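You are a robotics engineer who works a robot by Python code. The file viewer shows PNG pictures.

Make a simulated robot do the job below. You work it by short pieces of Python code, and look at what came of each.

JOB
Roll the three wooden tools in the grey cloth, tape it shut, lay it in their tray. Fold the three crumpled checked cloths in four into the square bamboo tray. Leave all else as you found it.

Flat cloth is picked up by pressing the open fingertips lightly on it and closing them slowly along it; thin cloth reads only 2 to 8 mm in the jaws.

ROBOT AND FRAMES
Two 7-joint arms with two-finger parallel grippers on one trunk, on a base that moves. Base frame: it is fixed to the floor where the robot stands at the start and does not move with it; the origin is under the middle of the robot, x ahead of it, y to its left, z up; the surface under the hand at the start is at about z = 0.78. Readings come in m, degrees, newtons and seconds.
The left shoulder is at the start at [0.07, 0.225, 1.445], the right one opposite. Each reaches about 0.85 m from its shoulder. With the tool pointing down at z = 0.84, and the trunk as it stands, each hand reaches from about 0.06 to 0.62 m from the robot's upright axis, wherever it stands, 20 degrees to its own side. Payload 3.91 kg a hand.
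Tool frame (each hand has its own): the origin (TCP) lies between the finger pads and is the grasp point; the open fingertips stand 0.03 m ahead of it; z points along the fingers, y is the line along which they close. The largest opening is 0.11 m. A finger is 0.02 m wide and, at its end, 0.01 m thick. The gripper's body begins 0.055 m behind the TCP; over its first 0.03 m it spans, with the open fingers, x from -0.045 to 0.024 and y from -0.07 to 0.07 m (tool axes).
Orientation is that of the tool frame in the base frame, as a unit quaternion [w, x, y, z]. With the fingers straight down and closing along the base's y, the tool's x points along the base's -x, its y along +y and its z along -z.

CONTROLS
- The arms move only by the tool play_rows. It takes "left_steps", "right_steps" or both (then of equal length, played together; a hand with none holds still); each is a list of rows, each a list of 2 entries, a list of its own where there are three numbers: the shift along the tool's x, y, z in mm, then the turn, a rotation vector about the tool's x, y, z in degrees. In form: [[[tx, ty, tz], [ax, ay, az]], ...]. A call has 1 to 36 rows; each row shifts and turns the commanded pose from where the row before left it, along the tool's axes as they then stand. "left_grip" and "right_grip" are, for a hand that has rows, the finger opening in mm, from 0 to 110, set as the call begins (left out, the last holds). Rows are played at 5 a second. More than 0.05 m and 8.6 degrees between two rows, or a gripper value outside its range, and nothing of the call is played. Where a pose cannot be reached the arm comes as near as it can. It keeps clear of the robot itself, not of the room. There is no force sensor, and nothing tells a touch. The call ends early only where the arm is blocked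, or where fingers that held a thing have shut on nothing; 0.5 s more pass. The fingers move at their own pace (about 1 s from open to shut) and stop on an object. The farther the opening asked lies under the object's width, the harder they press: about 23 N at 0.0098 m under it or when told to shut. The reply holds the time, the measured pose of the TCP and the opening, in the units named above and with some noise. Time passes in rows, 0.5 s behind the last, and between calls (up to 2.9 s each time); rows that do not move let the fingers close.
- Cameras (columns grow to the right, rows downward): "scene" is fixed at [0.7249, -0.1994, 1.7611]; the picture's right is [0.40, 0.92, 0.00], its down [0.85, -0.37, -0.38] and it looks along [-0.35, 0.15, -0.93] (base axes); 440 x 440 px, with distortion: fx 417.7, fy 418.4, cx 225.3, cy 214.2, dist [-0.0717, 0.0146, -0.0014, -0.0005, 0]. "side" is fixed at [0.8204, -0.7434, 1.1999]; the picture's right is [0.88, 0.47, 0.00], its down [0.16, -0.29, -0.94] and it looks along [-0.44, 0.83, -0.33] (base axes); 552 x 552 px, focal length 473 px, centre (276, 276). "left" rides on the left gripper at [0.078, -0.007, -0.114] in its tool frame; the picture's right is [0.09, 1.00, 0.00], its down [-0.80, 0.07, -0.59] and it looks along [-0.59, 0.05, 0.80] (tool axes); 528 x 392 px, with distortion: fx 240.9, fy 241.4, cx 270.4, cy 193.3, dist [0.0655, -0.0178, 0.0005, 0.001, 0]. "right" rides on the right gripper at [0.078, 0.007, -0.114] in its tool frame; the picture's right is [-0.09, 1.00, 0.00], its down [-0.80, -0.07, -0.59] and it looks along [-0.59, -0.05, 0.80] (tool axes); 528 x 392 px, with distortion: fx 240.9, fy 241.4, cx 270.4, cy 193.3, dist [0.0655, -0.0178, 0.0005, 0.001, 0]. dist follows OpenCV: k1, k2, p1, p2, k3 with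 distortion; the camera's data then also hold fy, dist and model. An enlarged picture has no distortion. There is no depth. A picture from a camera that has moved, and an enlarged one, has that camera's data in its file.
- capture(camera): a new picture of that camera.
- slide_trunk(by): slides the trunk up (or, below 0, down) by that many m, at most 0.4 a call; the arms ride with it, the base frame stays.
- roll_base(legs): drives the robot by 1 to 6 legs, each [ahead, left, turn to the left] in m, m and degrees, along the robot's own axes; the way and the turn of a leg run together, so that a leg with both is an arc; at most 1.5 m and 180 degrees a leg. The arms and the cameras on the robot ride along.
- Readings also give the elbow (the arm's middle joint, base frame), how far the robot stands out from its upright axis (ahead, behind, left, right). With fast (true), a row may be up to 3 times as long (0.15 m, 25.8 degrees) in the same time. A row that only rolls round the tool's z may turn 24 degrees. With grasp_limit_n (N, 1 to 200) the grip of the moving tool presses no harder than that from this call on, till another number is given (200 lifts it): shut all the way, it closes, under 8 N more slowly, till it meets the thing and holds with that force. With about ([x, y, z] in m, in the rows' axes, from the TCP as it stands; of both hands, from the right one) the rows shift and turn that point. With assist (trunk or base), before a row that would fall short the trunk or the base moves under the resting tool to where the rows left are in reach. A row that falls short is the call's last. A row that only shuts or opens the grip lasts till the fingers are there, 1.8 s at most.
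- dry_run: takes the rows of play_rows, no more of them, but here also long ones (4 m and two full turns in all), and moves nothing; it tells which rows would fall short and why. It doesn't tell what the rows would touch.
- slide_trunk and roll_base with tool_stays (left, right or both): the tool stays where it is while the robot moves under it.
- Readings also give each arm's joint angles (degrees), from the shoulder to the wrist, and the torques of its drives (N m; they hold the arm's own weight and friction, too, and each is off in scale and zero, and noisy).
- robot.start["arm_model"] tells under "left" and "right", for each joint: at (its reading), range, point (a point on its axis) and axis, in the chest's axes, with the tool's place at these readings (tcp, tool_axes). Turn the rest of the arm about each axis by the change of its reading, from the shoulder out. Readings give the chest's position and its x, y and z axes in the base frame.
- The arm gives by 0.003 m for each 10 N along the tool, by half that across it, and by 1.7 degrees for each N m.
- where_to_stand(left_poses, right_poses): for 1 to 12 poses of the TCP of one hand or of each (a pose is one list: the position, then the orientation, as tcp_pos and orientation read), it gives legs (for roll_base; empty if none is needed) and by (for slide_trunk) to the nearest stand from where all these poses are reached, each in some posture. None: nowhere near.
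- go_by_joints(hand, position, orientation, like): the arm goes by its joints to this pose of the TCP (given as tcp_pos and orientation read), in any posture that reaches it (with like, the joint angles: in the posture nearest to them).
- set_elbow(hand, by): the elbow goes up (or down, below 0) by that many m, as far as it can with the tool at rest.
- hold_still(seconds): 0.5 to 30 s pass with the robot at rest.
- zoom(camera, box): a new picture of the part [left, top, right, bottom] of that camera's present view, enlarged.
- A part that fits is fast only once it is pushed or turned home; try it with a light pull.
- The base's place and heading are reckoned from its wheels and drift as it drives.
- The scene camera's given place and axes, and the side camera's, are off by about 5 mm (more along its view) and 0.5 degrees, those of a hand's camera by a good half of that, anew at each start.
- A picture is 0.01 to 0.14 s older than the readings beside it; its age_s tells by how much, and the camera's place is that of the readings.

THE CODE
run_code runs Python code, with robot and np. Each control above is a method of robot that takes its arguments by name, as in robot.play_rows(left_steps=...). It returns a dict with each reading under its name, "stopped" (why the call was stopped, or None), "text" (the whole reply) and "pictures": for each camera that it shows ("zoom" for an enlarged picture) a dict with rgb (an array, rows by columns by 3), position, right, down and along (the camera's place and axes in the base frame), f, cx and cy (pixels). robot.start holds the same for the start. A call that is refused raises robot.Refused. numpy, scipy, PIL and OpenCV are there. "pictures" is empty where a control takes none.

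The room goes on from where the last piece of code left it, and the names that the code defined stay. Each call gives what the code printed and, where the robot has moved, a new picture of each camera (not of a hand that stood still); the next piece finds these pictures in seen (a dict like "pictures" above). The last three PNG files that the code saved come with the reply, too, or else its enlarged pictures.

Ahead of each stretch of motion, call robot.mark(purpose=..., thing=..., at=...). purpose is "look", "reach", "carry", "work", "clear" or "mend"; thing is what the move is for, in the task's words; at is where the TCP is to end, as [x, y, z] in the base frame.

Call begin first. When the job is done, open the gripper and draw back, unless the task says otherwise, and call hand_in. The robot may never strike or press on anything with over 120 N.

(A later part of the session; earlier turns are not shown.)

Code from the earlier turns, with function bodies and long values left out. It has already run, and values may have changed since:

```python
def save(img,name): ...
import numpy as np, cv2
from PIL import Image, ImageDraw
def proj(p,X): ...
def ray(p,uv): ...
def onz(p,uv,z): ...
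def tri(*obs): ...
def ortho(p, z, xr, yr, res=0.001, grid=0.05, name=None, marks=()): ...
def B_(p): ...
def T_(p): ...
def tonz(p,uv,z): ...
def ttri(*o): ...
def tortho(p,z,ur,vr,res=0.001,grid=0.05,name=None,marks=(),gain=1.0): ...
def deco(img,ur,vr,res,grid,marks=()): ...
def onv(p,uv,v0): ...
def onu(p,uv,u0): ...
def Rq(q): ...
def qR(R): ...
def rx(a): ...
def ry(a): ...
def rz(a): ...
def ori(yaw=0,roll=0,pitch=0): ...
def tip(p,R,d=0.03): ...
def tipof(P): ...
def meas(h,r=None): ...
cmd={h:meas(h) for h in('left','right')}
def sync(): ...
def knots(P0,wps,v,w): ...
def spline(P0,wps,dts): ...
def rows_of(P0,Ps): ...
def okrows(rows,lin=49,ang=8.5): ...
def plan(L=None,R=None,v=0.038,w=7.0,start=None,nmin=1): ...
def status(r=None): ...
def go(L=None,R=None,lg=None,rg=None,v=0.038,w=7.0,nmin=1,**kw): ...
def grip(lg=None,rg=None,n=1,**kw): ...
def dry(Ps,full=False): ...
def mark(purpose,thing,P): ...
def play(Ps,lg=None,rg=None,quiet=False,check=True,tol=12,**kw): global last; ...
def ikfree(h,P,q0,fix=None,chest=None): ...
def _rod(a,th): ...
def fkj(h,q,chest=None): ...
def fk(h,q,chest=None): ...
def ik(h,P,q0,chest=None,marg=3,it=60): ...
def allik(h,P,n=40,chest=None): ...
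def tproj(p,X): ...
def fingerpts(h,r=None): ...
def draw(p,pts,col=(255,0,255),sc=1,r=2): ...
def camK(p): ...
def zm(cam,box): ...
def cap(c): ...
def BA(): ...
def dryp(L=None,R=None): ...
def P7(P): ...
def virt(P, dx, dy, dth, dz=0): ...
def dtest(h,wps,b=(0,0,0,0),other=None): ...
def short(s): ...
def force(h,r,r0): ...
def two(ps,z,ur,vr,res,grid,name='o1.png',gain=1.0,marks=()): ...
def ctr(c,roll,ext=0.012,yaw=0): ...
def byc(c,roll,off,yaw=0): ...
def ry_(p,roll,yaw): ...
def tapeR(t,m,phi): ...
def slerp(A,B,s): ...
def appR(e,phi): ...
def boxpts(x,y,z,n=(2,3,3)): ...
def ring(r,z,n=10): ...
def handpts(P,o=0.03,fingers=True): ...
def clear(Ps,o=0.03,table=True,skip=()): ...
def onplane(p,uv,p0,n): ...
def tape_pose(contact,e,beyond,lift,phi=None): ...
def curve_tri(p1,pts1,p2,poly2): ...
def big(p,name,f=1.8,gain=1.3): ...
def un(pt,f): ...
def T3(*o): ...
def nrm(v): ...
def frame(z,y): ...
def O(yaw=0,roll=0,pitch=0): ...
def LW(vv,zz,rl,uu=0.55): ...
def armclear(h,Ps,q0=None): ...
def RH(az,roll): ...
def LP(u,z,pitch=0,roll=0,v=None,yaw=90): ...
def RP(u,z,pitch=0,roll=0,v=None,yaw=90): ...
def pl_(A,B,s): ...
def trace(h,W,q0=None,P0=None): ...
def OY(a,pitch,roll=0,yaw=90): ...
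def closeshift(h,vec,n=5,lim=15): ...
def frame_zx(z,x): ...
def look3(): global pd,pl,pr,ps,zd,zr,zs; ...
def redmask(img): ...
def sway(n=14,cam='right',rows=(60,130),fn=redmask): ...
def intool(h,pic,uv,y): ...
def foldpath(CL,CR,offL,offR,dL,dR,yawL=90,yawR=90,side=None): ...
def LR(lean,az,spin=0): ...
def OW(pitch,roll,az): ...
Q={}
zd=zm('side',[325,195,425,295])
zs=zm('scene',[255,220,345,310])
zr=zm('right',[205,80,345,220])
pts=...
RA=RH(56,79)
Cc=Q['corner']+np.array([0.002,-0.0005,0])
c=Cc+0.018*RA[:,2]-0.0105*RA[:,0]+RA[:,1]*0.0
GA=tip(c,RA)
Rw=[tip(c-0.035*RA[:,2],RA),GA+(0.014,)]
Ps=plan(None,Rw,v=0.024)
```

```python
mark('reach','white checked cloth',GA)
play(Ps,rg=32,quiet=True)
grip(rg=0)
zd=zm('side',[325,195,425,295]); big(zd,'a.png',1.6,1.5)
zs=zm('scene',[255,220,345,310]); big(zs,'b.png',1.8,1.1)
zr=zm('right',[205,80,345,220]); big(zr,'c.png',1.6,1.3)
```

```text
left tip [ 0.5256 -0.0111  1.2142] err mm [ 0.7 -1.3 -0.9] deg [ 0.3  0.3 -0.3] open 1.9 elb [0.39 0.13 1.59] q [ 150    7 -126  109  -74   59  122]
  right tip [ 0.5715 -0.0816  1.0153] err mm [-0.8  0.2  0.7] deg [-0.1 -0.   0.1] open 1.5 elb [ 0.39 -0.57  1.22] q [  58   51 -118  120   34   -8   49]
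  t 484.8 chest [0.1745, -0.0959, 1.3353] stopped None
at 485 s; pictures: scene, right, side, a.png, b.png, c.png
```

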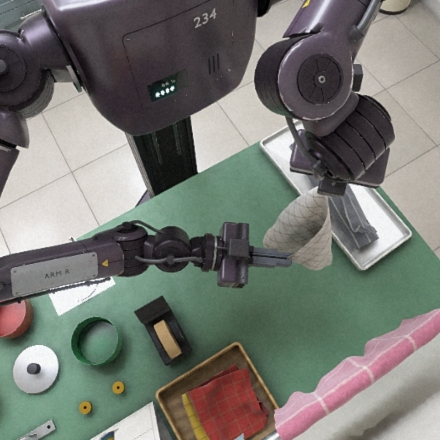

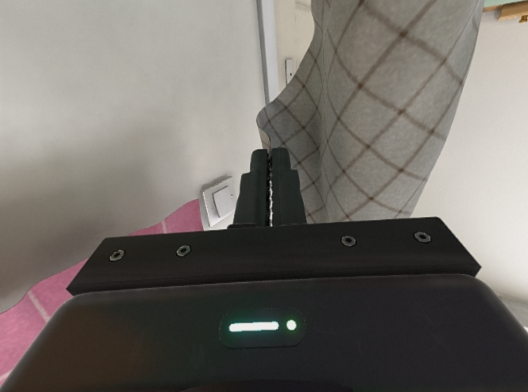

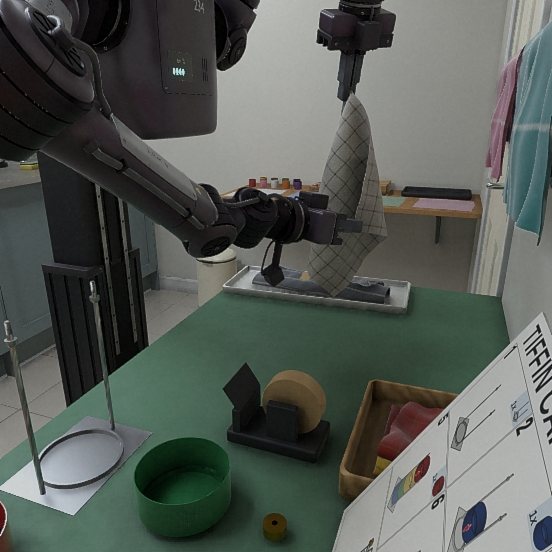

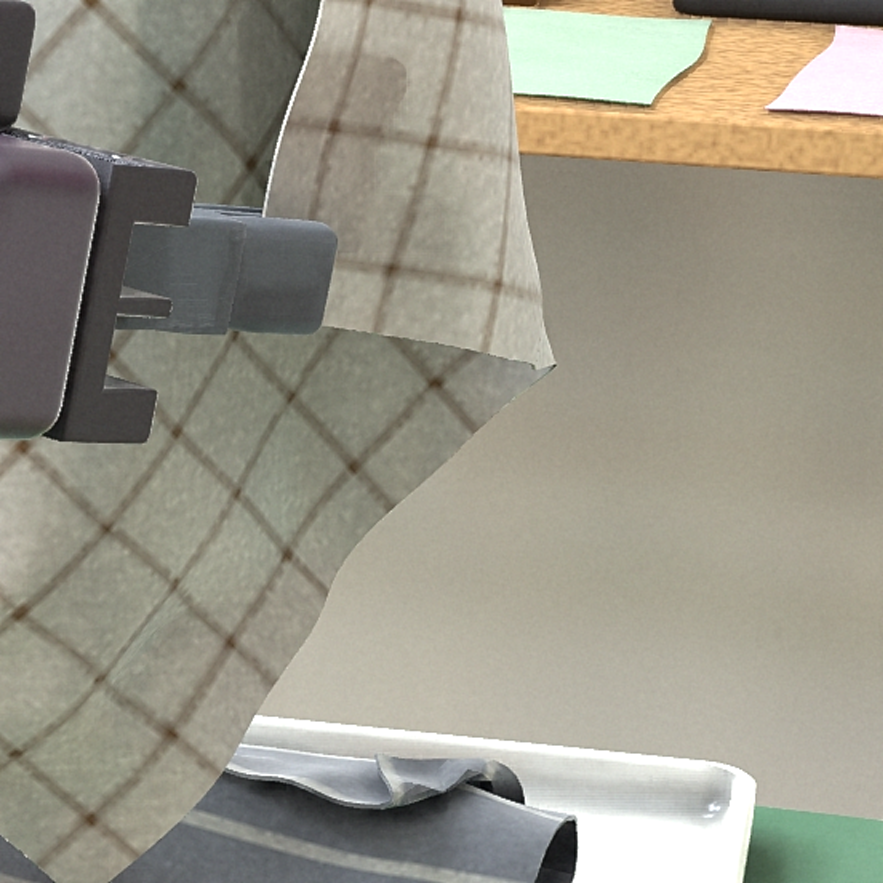

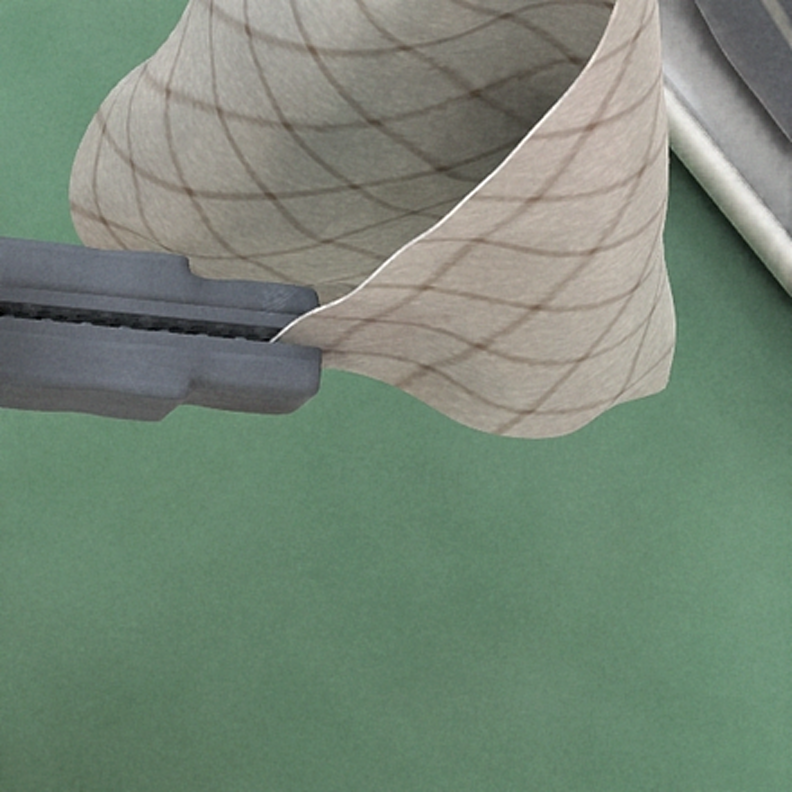

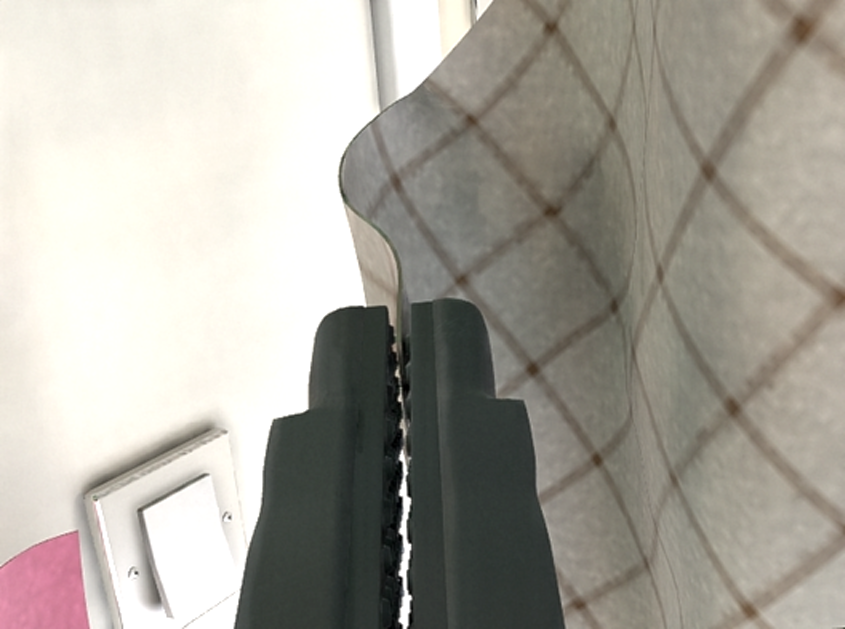

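```python
VL,VR=0.041,-0.203
L1=LP(0.615,1.085,8,yaw=-90); R1=RP(0.615,1.085,8,yaw=90)
Lw=[tip((0.565,0.025,1.165),slerp(cmd['left'][1],L1[1],0.5)),L1]
Rw=[tip((0.595,-0.15,1.05),slerp(cmd['right'][1],R1[1],0.5)),R1]
print(dtest('left',Lw,other=Rw)); Ps=plan(Lw,Rw,w=6); clear(Ps,0.002); print(len(Ps['left'])); armclear('left',Ps['left']); armclear('right',Ps['right'])
# length of top edge between the jaws
def edgept(P,sx,d): return tipof(P)-d*P[1][:,2]+sx*0.01*P[1][:,0]
print(np.round([np.linalg.norm(edgept(a_,-1,0.019)-edgept(b_,-1,0.013)) for a_,b_ in zip(Ps['left'],Ps['right'])],3))
print(np.round([np.linalg.norm(edgept(a_,-1,0.0)-edgept(b_,-1,0.0)) for a_,b_ in zip(Ps['left'],Ps['right'])],3))
print(min(np.linalg.norm(handpts(a_,0)[:,None]-handpts(b_,0)[None],axis=2).min() for a_,b_ in zip(Ps['left'],Ps['right'])))
```

```text
ok
clear mm {'left': {'bodyz': 379}, 'right': {'bodyz': 163}}
15
left forearm clear mm {} q end [ 140.   26. -144.  118.  -46.   19.   82.] 0.1
right forearm clear mm {} q end [ 114.   27. -110.  110.  -74.    9.   81.] 0.0
[0.212 0.208 0.204 0.201 0.2   0.2   0.2   0.201 0.201 0.203 0.206 0.21  0.215 0.22  0.224]
[0.199 0.195 0.192 0.19  0.189 0.19  0.192 0.194 0.195 0.198 0.202 0.208 0.214 0.22  0.224]
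0.12399999999999987
at 485 s; pictures: scene, side
```

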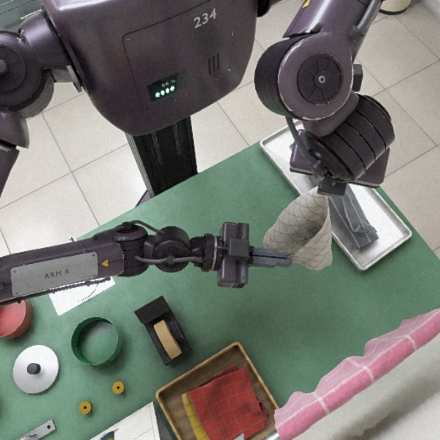

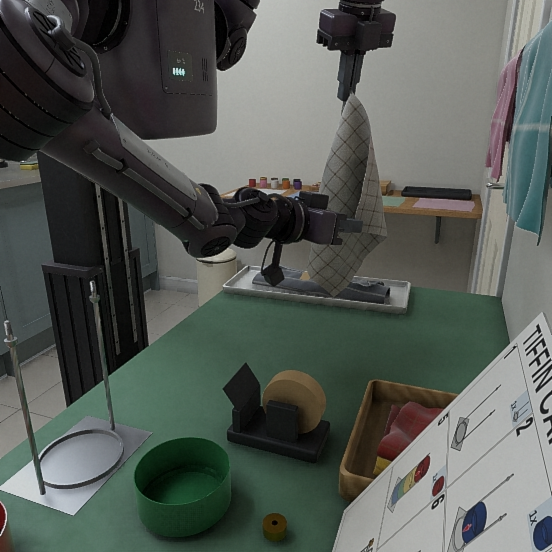

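```python
VL,VR=0.039,-0.201
L1=LP(0.615,1.085,8,yaw=-90); R1=RP(0.615,1.085,8,yaw=90)
Lw=[tip((0.565,0.025,1.165),slerp(cmd['left'][1],L1[1],0.5)),L1]
Rw=[tip((0.595,-0.15,1.05),slerp(cmd['right'][1],R1[1],0.5)),R1]
Ps=plan(Lw,Rw,w=6)
mark('work','white checked cloth',R1)
play(Ps)
zd=zm('side',[300,130,500,400]); big(zd,'a.png',1.7,1.4)
zs=zm('scene',[215,200,395,380]); big(zs,'b.png',1.8,1.1)
pl=cap('left'); big(pl,'c.png',1.6,1.1)
```

```text
left tip [0.6153 0.0383 1.0843] err mm [ 0.3 -0.8 -0.7] deg [0.1 0.  0. ] open 1.9 elb [0.43 0.27 1.48] q [ 127   36 -126  118  -64   12   77]
  right tip [ 0.6147 -0.2003  1.085 ] err mm [-0.3  0.6 -0. ] deg [0.2 0.1 0.1] open 1.5 elb [ 0.48 -0.46  1.45] q [ 116   28 -111  112  -72   10   82]
  t 489.2 chest [0.1755, -0.0941, 1.3346] stopped None
at 490 s; pictures: scene, right, left, side, a.png, b.png, c.png
```

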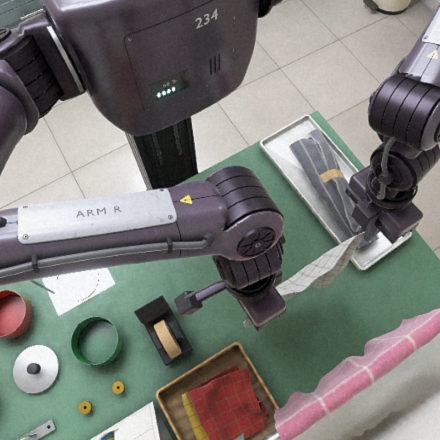

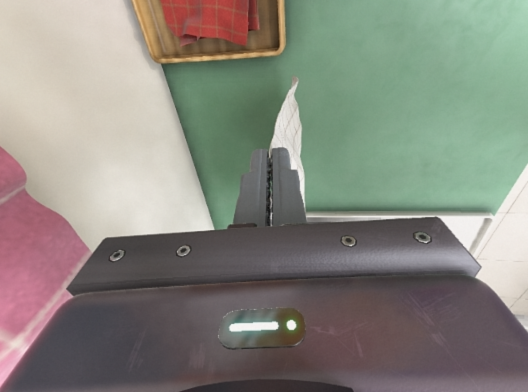

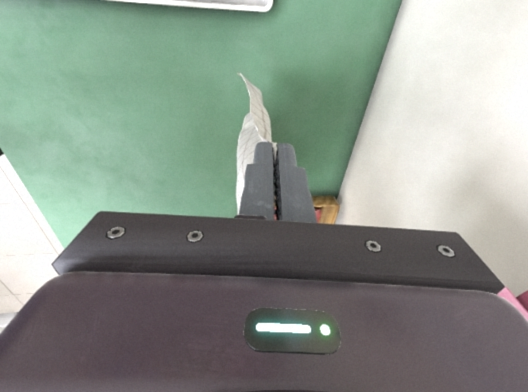

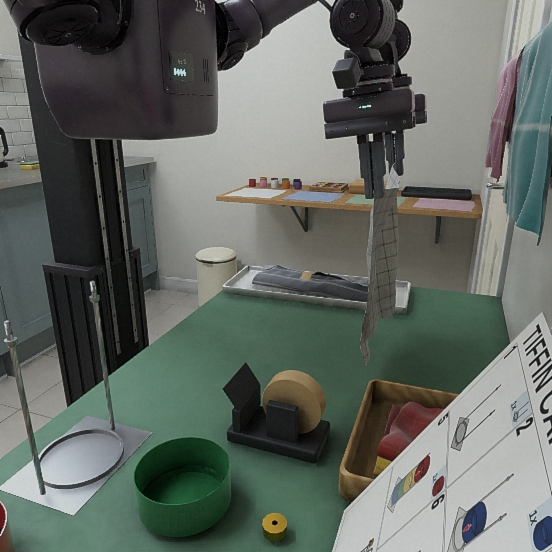

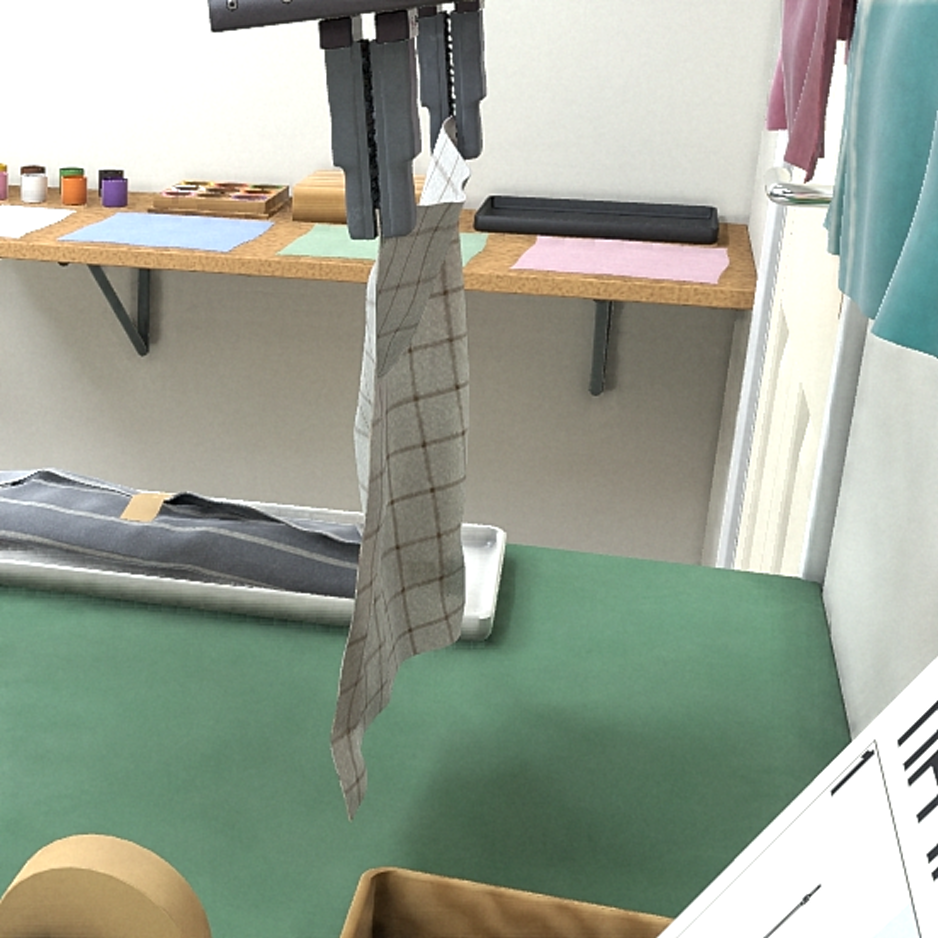

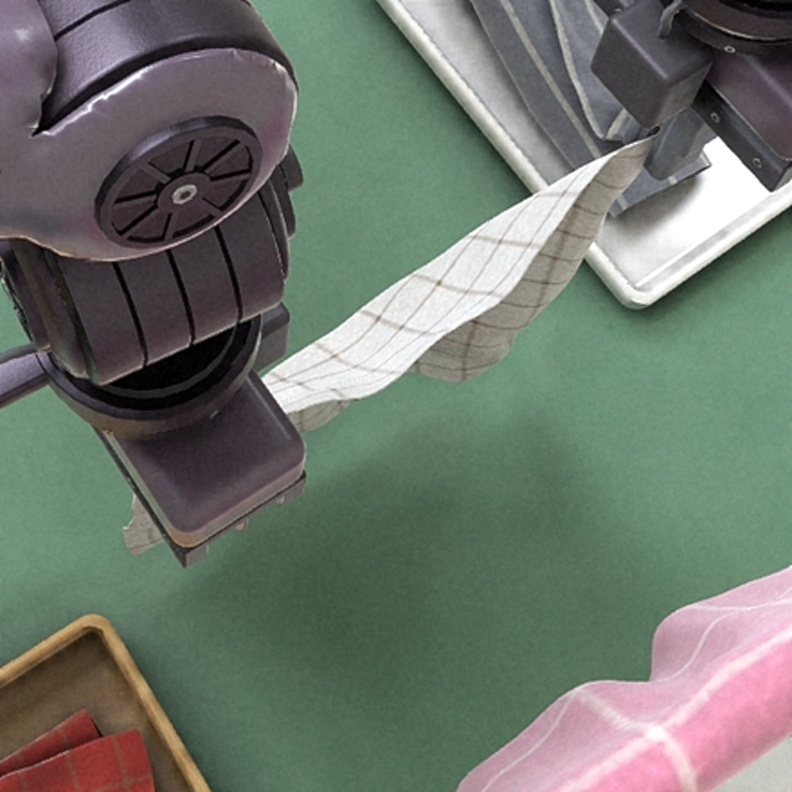

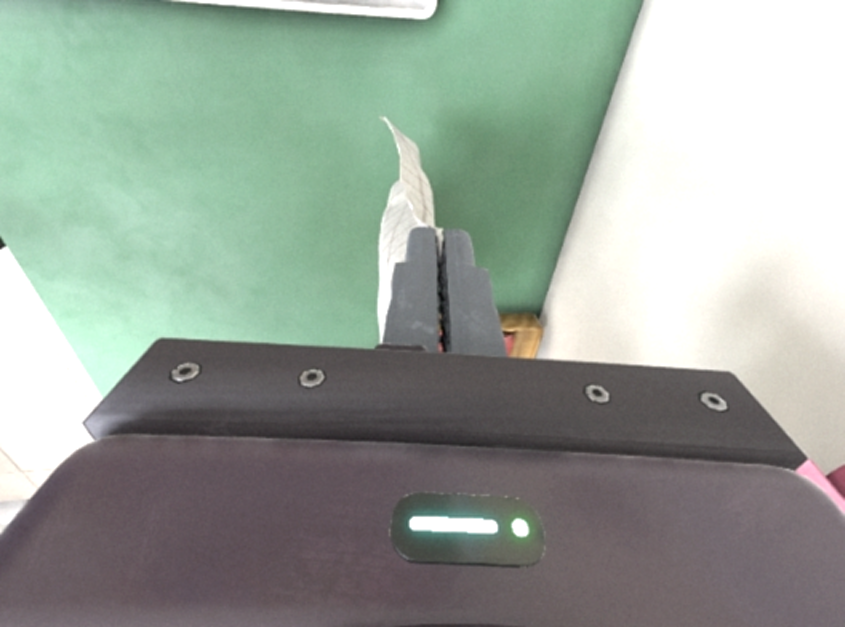

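```python
VL,VR=0.0425,-0.2045
seq=[(0.588,1.043,8),(0.53,1.015,9),(0.455,0.963,6),(0.385,0.912,0)]
Lw=[LP(u,z,p,yaw=-90) for u,z,p in seq]; Rw=[RP(u,z,p,yaw=90) for u,z,p in seq]
print(dtest('left',Lw,other=Rw)); Ps=plan(Lw,Rw,v=0.026); clear(Ps,0.002); print(len(Ps['left'])); armclear('left',Ps['left']); armclear('right',Ps['right'])
```

```text
ok
clear mm {'left': {'bodyz': 217}, 'right': {'bodyz': 217}}
13
left forearm clear mm {} q end [ 101.   34. -139.  139.  -52.  -24.   93.] 0.0
right forearm clear mm {} q end [  92.   20. -125.  133.  -62.  -21.  107.] 0.2
at 490 s; pictures: scene, side
```

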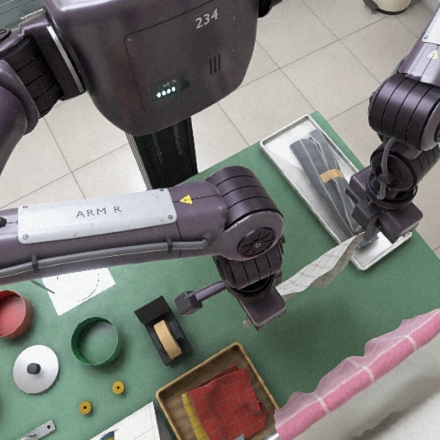

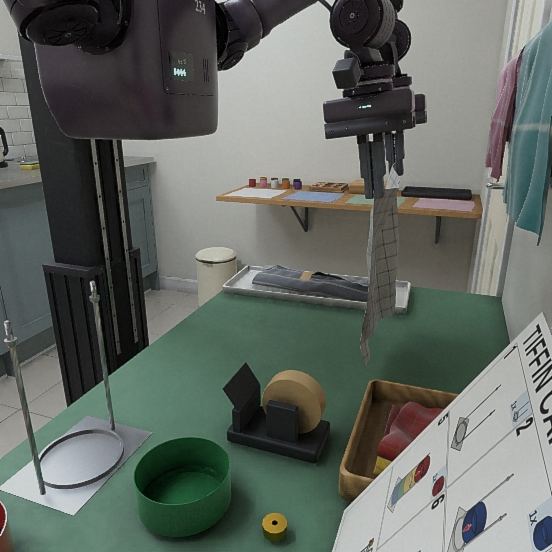

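```python
mark('work','white checked cloth',Rw[-1])
play(Ps)
zs=zm('scene',[165,135,345,315]); big(zs,'a.png',1.9,1.1)
two([zm('scene',[175,190,345,340])],0.783,(0.40,0.64),(-0.28,0.10),0.0004,0.02,'b.png',1.1)
zd=zm('side',[200,250,400,410]); big(zd,'c.png',1.7,1.4)
```

```text
left tip [0.3842 0.042  0.9118] err mm [-0.8 -0.6 -0.2] deg [0.2 0.2 0.1] open 1.9 elb [0.46 0.3  1.31] q [  87   43 -125  139  -66  -28   90]
  right tip [ 0.3839 -0.2048  0.912 ] err mm [-1.1 -0.4 -0. ] deg [ 0.2 -0.   0.1] open 1.5 elb [ 0.51 -0.43  1.33] q [  92   20 -125  134  -62  -22  108]
  t 493.1 chest [0.174, -0.0942, 1.3357] stopped None
at 493 s; pictures: scene, right, left, side, a.png, b.png, c.png
```

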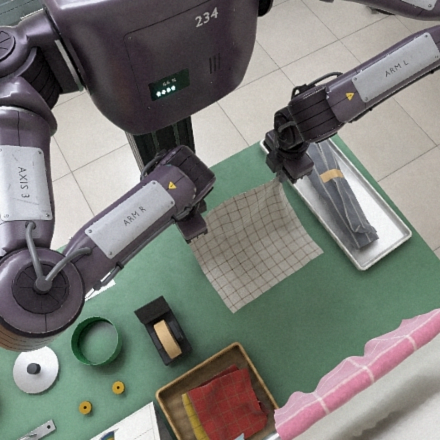

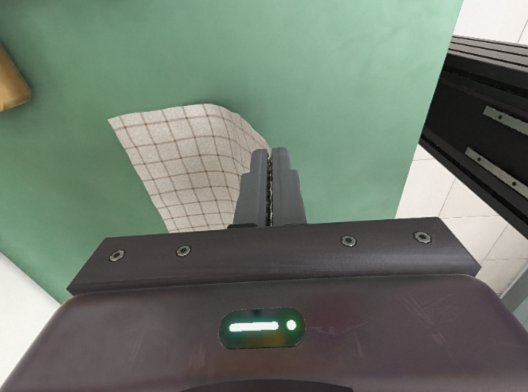

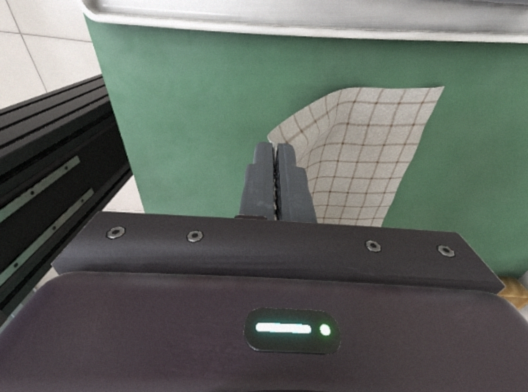

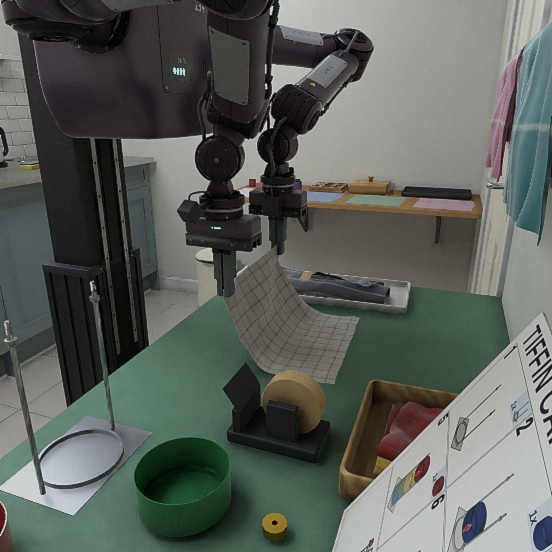

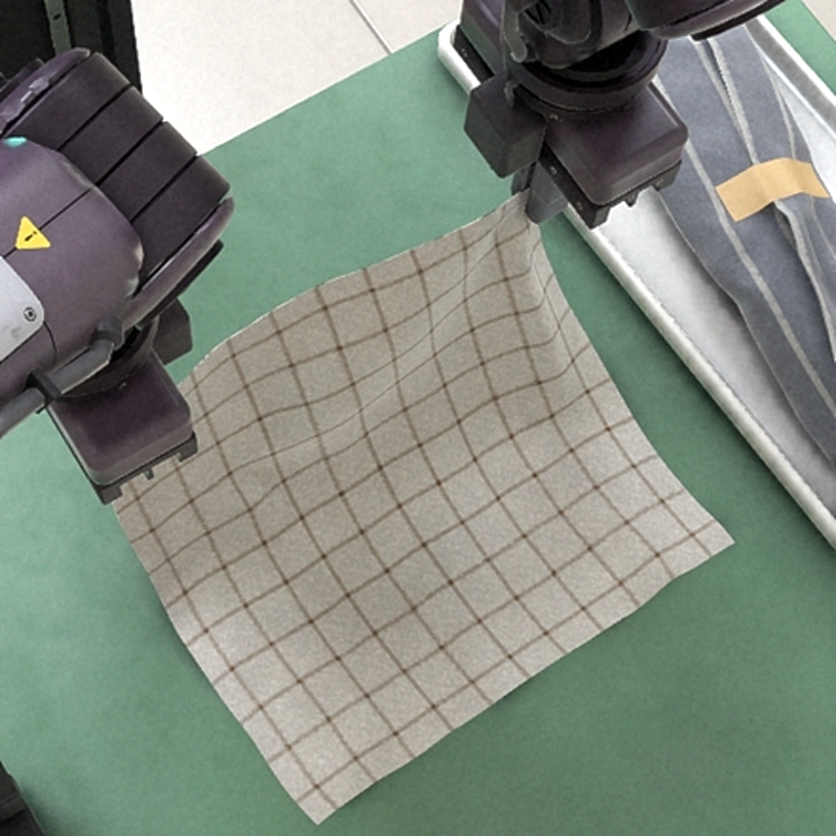

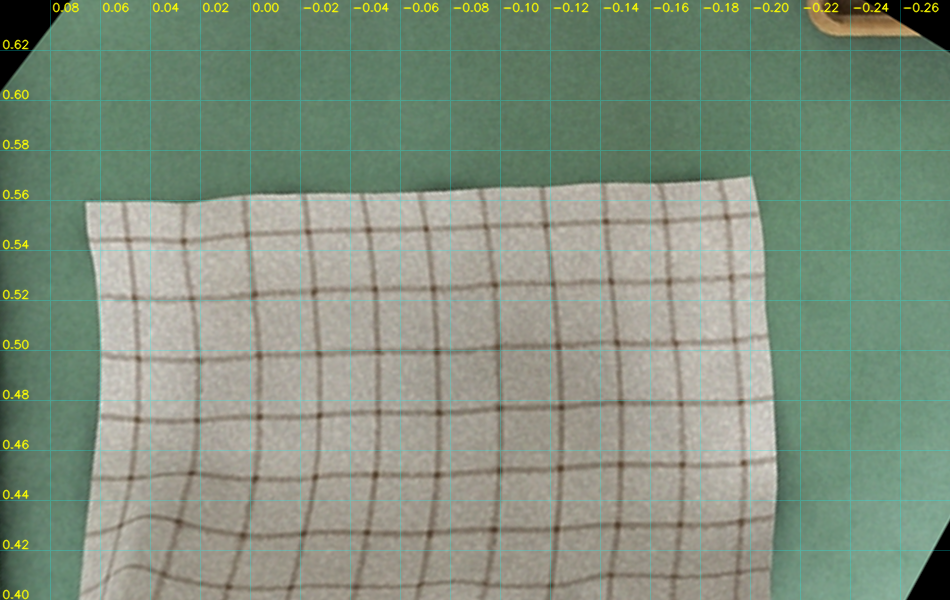

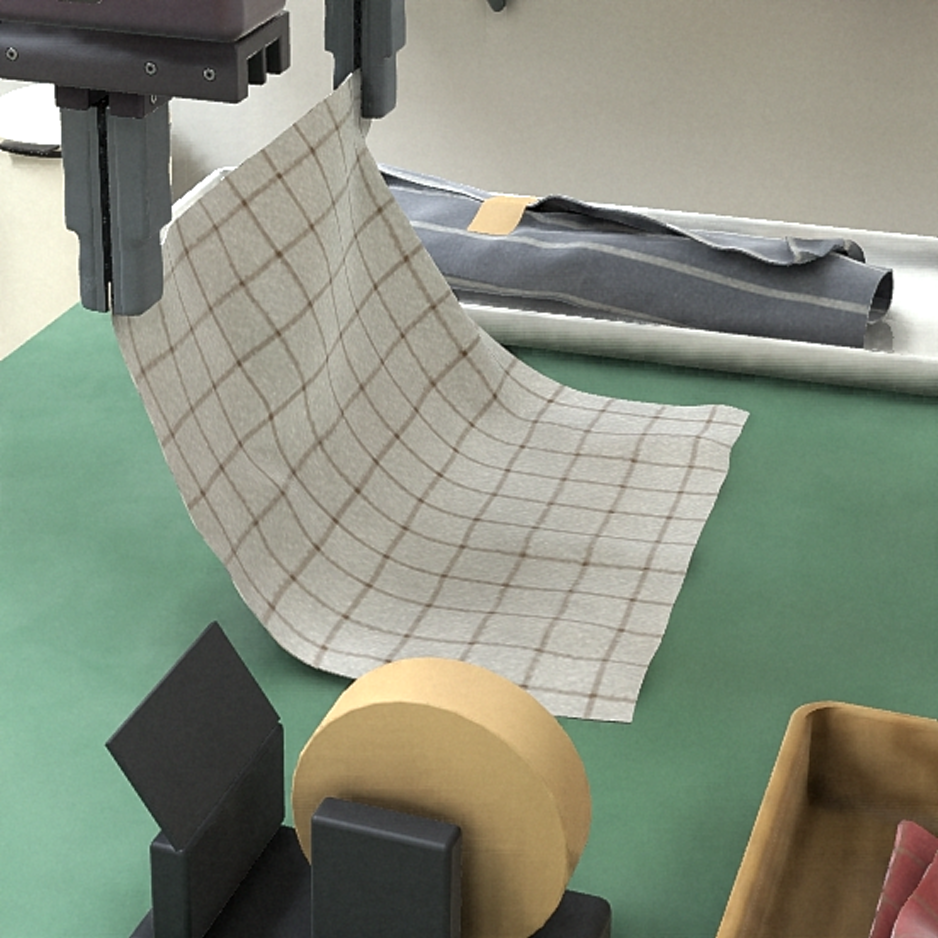

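```python
import inspect
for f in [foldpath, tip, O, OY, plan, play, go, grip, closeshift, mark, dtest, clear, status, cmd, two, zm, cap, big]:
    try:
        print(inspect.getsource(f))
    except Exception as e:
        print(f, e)
status()
```

```text
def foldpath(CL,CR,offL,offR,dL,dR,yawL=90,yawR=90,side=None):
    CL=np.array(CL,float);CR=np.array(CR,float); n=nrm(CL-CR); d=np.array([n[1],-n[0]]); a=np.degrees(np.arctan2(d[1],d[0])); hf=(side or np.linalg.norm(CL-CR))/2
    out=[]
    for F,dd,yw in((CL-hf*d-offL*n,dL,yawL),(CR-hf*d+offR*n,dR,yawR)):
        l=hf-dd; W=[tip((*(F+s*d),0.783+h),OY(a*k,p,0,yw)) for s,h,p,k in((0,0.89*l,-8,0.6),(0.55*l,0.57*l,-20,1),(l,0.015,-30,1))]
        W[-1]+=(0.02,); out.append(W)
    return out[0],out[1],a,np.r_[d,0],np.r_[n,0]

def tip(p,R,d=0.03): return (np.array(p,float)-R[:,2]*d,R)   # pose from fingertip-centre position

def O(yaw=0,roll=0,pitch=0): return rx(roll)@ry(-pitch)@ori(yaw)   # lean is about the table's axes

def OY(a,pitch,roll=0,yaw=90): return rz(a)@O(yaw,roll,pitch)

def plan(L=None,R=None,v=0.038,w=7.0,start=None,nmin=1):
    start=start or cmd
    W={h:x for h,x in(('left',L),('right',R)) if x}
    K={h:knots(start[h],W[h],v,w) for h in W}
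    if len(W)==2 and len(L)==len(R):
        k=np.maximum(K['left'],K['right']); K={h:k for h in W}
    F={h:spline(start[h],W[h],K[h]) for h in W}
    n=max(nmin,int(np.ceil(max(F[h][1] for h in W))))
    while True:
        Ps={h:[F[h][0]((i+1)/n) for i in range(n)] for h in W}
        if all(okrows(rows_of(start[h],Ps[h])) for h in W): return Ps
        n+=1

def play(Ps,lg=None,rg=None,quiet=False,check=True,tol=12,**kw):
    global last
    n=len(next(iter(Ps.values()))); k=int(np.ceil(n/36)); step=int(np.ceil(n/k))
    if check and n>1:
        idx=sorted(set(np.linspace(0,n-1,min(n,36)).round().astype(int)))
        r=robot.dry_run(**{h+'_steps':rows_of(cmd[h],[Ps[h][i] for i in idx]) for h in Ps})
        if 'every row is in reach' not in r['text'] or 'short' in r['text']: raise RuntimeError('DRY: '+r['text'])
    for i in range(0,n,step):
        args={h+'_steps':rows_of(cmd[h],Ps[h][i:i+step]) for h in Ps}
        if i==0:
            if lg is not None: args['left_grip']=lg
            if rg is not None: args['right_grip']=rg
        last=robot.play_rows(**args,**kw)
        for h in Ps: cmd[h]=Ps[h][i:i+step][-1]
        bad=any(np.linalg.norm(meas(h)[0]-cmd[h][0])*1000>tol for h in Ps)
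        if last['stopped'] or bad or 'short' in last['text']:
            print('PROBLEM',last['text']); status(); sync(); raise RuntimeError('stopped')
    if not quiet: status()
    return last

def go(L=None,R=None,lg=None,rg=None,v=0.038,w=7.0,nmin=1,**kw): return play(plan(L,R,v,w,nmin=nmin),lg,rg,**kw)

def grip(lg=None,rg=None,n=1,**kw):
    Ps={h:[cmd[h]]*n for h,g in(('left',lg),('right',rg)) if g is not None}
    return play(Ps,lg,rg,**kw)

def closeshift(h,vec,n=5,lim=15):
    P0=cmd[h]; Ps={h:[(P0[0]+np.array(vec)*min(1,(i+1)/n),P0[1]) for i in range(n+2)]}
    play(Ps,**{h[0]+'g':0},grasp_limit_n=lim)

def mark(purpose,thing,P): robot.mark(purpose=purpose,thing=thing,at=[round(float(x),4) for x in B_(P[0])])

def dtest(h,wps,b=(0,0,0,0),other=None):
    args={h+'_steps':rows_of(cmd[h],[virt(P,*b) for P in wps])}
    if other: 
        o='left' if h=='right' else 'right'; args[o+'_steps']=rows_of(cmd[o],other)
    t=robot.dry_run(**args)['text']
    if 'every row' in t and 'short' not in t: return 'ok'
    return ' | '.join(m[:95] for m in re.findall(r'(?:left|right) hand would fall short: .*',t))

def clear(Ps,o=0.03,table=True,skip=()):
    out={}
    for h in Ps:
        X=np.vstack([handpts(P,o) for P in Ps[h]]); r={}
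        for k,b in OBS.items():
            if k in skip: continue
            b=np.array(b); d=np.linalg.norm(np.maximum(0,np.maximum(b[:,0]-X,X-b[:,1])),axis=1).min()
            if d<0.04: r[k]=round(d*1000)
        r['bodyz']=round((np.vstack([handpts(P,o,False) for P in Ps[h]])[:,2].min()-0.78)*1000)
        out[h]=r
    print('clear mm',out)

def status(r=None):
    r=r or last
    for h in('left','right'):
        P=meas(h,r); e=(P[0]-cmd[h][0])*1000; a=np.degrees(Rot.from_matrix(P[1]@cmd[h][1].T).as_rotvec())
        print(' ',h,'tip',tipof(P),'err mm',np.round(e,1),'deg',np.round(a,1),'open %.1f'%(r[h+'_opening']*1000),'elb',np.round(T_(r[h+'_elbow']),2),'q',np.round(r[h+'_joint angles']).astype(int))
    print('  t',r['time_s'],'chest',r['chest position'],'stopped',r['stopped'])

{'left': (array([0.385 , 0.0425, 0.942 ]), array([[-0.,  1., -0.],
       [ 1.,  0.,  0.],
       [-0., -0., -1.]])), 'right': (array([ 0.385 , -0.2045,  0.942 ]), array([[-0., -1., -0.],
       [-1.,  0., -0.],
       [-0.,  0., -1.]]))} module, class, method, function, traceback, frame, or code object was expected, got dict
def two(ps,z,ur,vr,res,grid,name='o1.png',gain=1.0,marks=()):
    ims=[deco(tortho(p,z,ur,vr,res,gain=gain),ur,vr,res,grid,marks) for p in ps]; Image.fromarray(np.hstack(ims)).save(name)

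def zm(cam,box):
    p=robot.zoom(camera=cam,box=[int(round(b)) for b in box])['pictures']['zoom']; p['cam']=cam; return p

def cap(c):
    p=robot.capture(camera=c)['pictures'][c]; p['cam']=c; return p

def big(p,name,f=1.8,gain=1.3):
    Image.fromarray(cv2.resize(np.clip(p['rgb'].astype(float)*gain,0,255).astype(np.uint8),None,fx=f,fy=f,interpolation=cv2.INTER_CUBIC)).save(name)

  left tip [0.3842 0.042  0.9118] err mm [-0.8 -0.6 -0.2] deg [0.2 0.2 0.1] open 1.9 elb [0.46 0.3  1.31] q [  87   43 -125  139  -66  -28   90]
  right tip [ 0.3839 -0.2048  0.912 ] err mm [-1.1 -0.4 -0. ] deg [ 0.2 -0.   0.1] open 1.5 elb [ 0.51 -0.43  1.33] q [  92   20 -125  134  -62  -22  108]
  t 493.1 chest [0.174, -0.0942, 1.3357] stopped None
at 493 s; pictures: none, as the robot has not moved
```

```python
CL=(0.559,0.0655); CR=(0.569,-0.2005)
Lx,Rx,a,d3,n3=foldpath(CL,CR,0.0105,0.0095,0.019,0.018,-90,90)
for W in (Lx,Rx):
    print([np.round(tipof(w[:2]),4) for w in W])
print(a,d3,n3)
Ps=plan(Lx,Rx,v=0.03)
clear(Ps,0.003)
print(len(Ps['left']))
print(dtest('left',[w[:2] for w in Lx],other=[w[:2] for w in Rx]))
big(cap('scene'),'a.png',2.0,1.1)
big(zm('side',[170,200,430,460]),'b.png',1.3,1.1)
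two([zm('scene',[150,160,370,380])],0.783,(0.30,0.66),(-0.28,0.12),0.0005,0.02,'c.png',1.1,marks=[CL,CR])
```

```text
[array([0.4264, 0.05  , 0.8845]), array([0.4891, 0.0524, 0.848 ]), array([0.5404, 0.0543, 0.798 ])]
[array([ 0.4356, -0.196 ,  0.8854]), array([ 0.4989, -0.1936,  0.8486]), array([ 0.5507, -0.1917,  0.798 ])]
2.152962789100439 [0.9993 0.0376 0.    ] [-0.0376  0.9993  0.    ]
clear mm {'left': {'wtray': 32, 'bodyz': 57}, 'right': {'btrayL': 19, 'btrayN': 26, 'bodyz': 57}}
10
ok
at 493 s; pictures: scene, side, a.png, b.png, c.png
```

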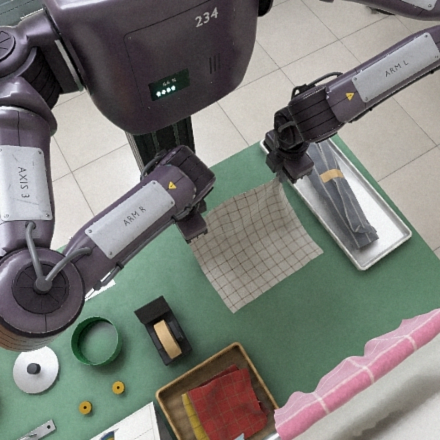

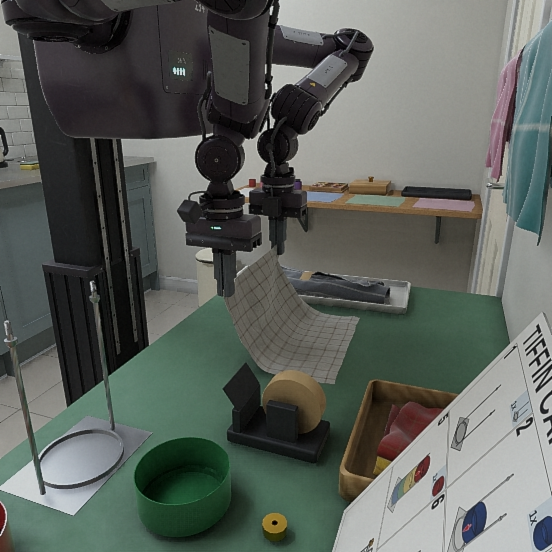

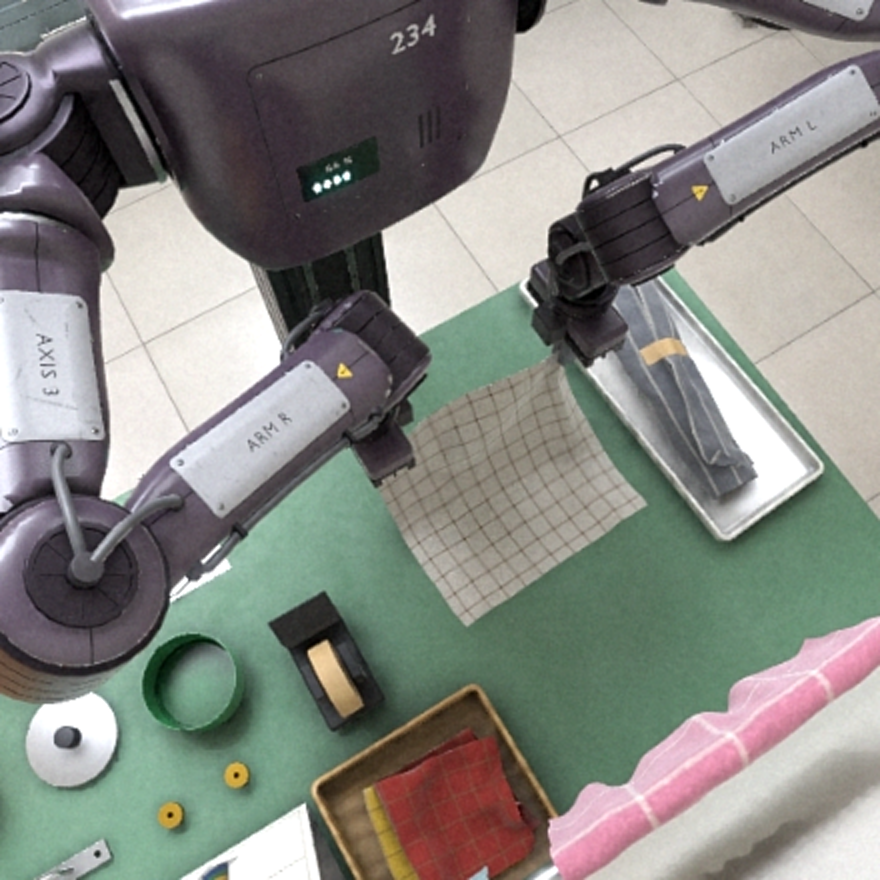

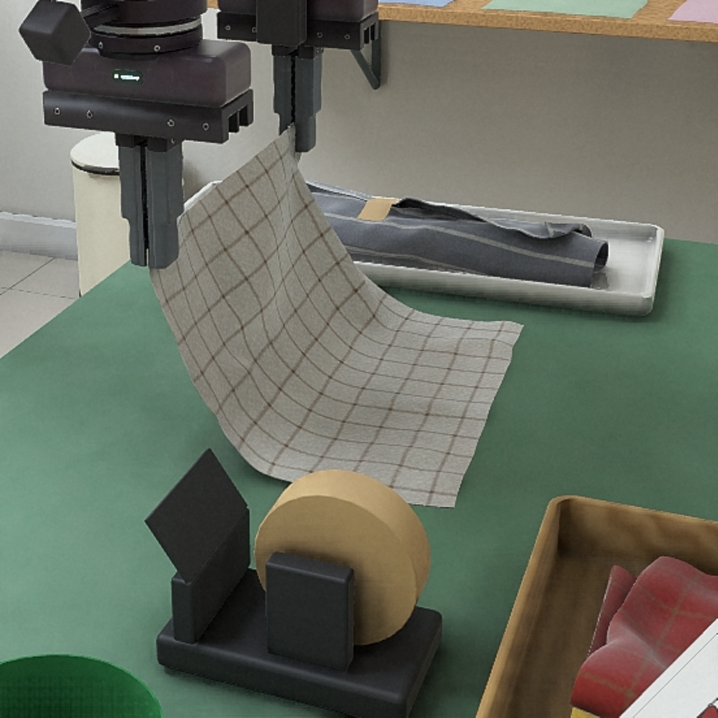

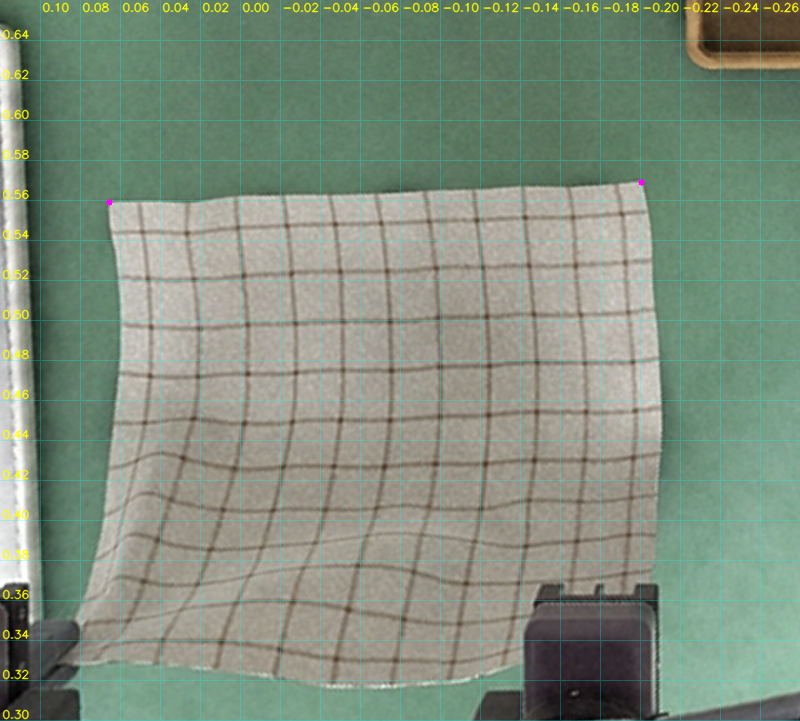

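```python
mark('work','white checked cloth',Rx[-1])
play(Ps)
big(zm('side',[240,260,420,440]),'b.png',1.3,1.1)
two([zm('scene',[150,180,370,400])],0.783,(0.38,0.66),(-0.28,0.12),0.0005,0.02,'c.png',1.1,marks=[CL,CR])
Image.fromarray(np.hstack([cv2.resize(cap(h)['rgb'],None,fx=1.4,fy=1.4,interpolation=cv2.INTER_CUBIC) for h in ('left','right')])).save('a.png')
```

```text
left tip [0.5405 0.0536 0.7971] err mm [-0.  -0.7 -0.9] deg [ 0.2 -0.2  0.2] open 1.9 elb [0.5  0.18 1.25] q [  76   18 -126   65  -66   27   50]
  right tip [ 0.5498 -0.1912  0.7984] err mm [-1.   0.5  0.4] deg [-0.  -0.2  0. ] open 1.5 elb [ 0.51 -0.33  1.24] q [  74    1 -128   53  -67   33   53]
  t 496.5 chest [0.1762, -0.0938, 1.3348] stopped None
at 497 s; pictures: scene, right, left, side, b.png, c.png, a.png
```

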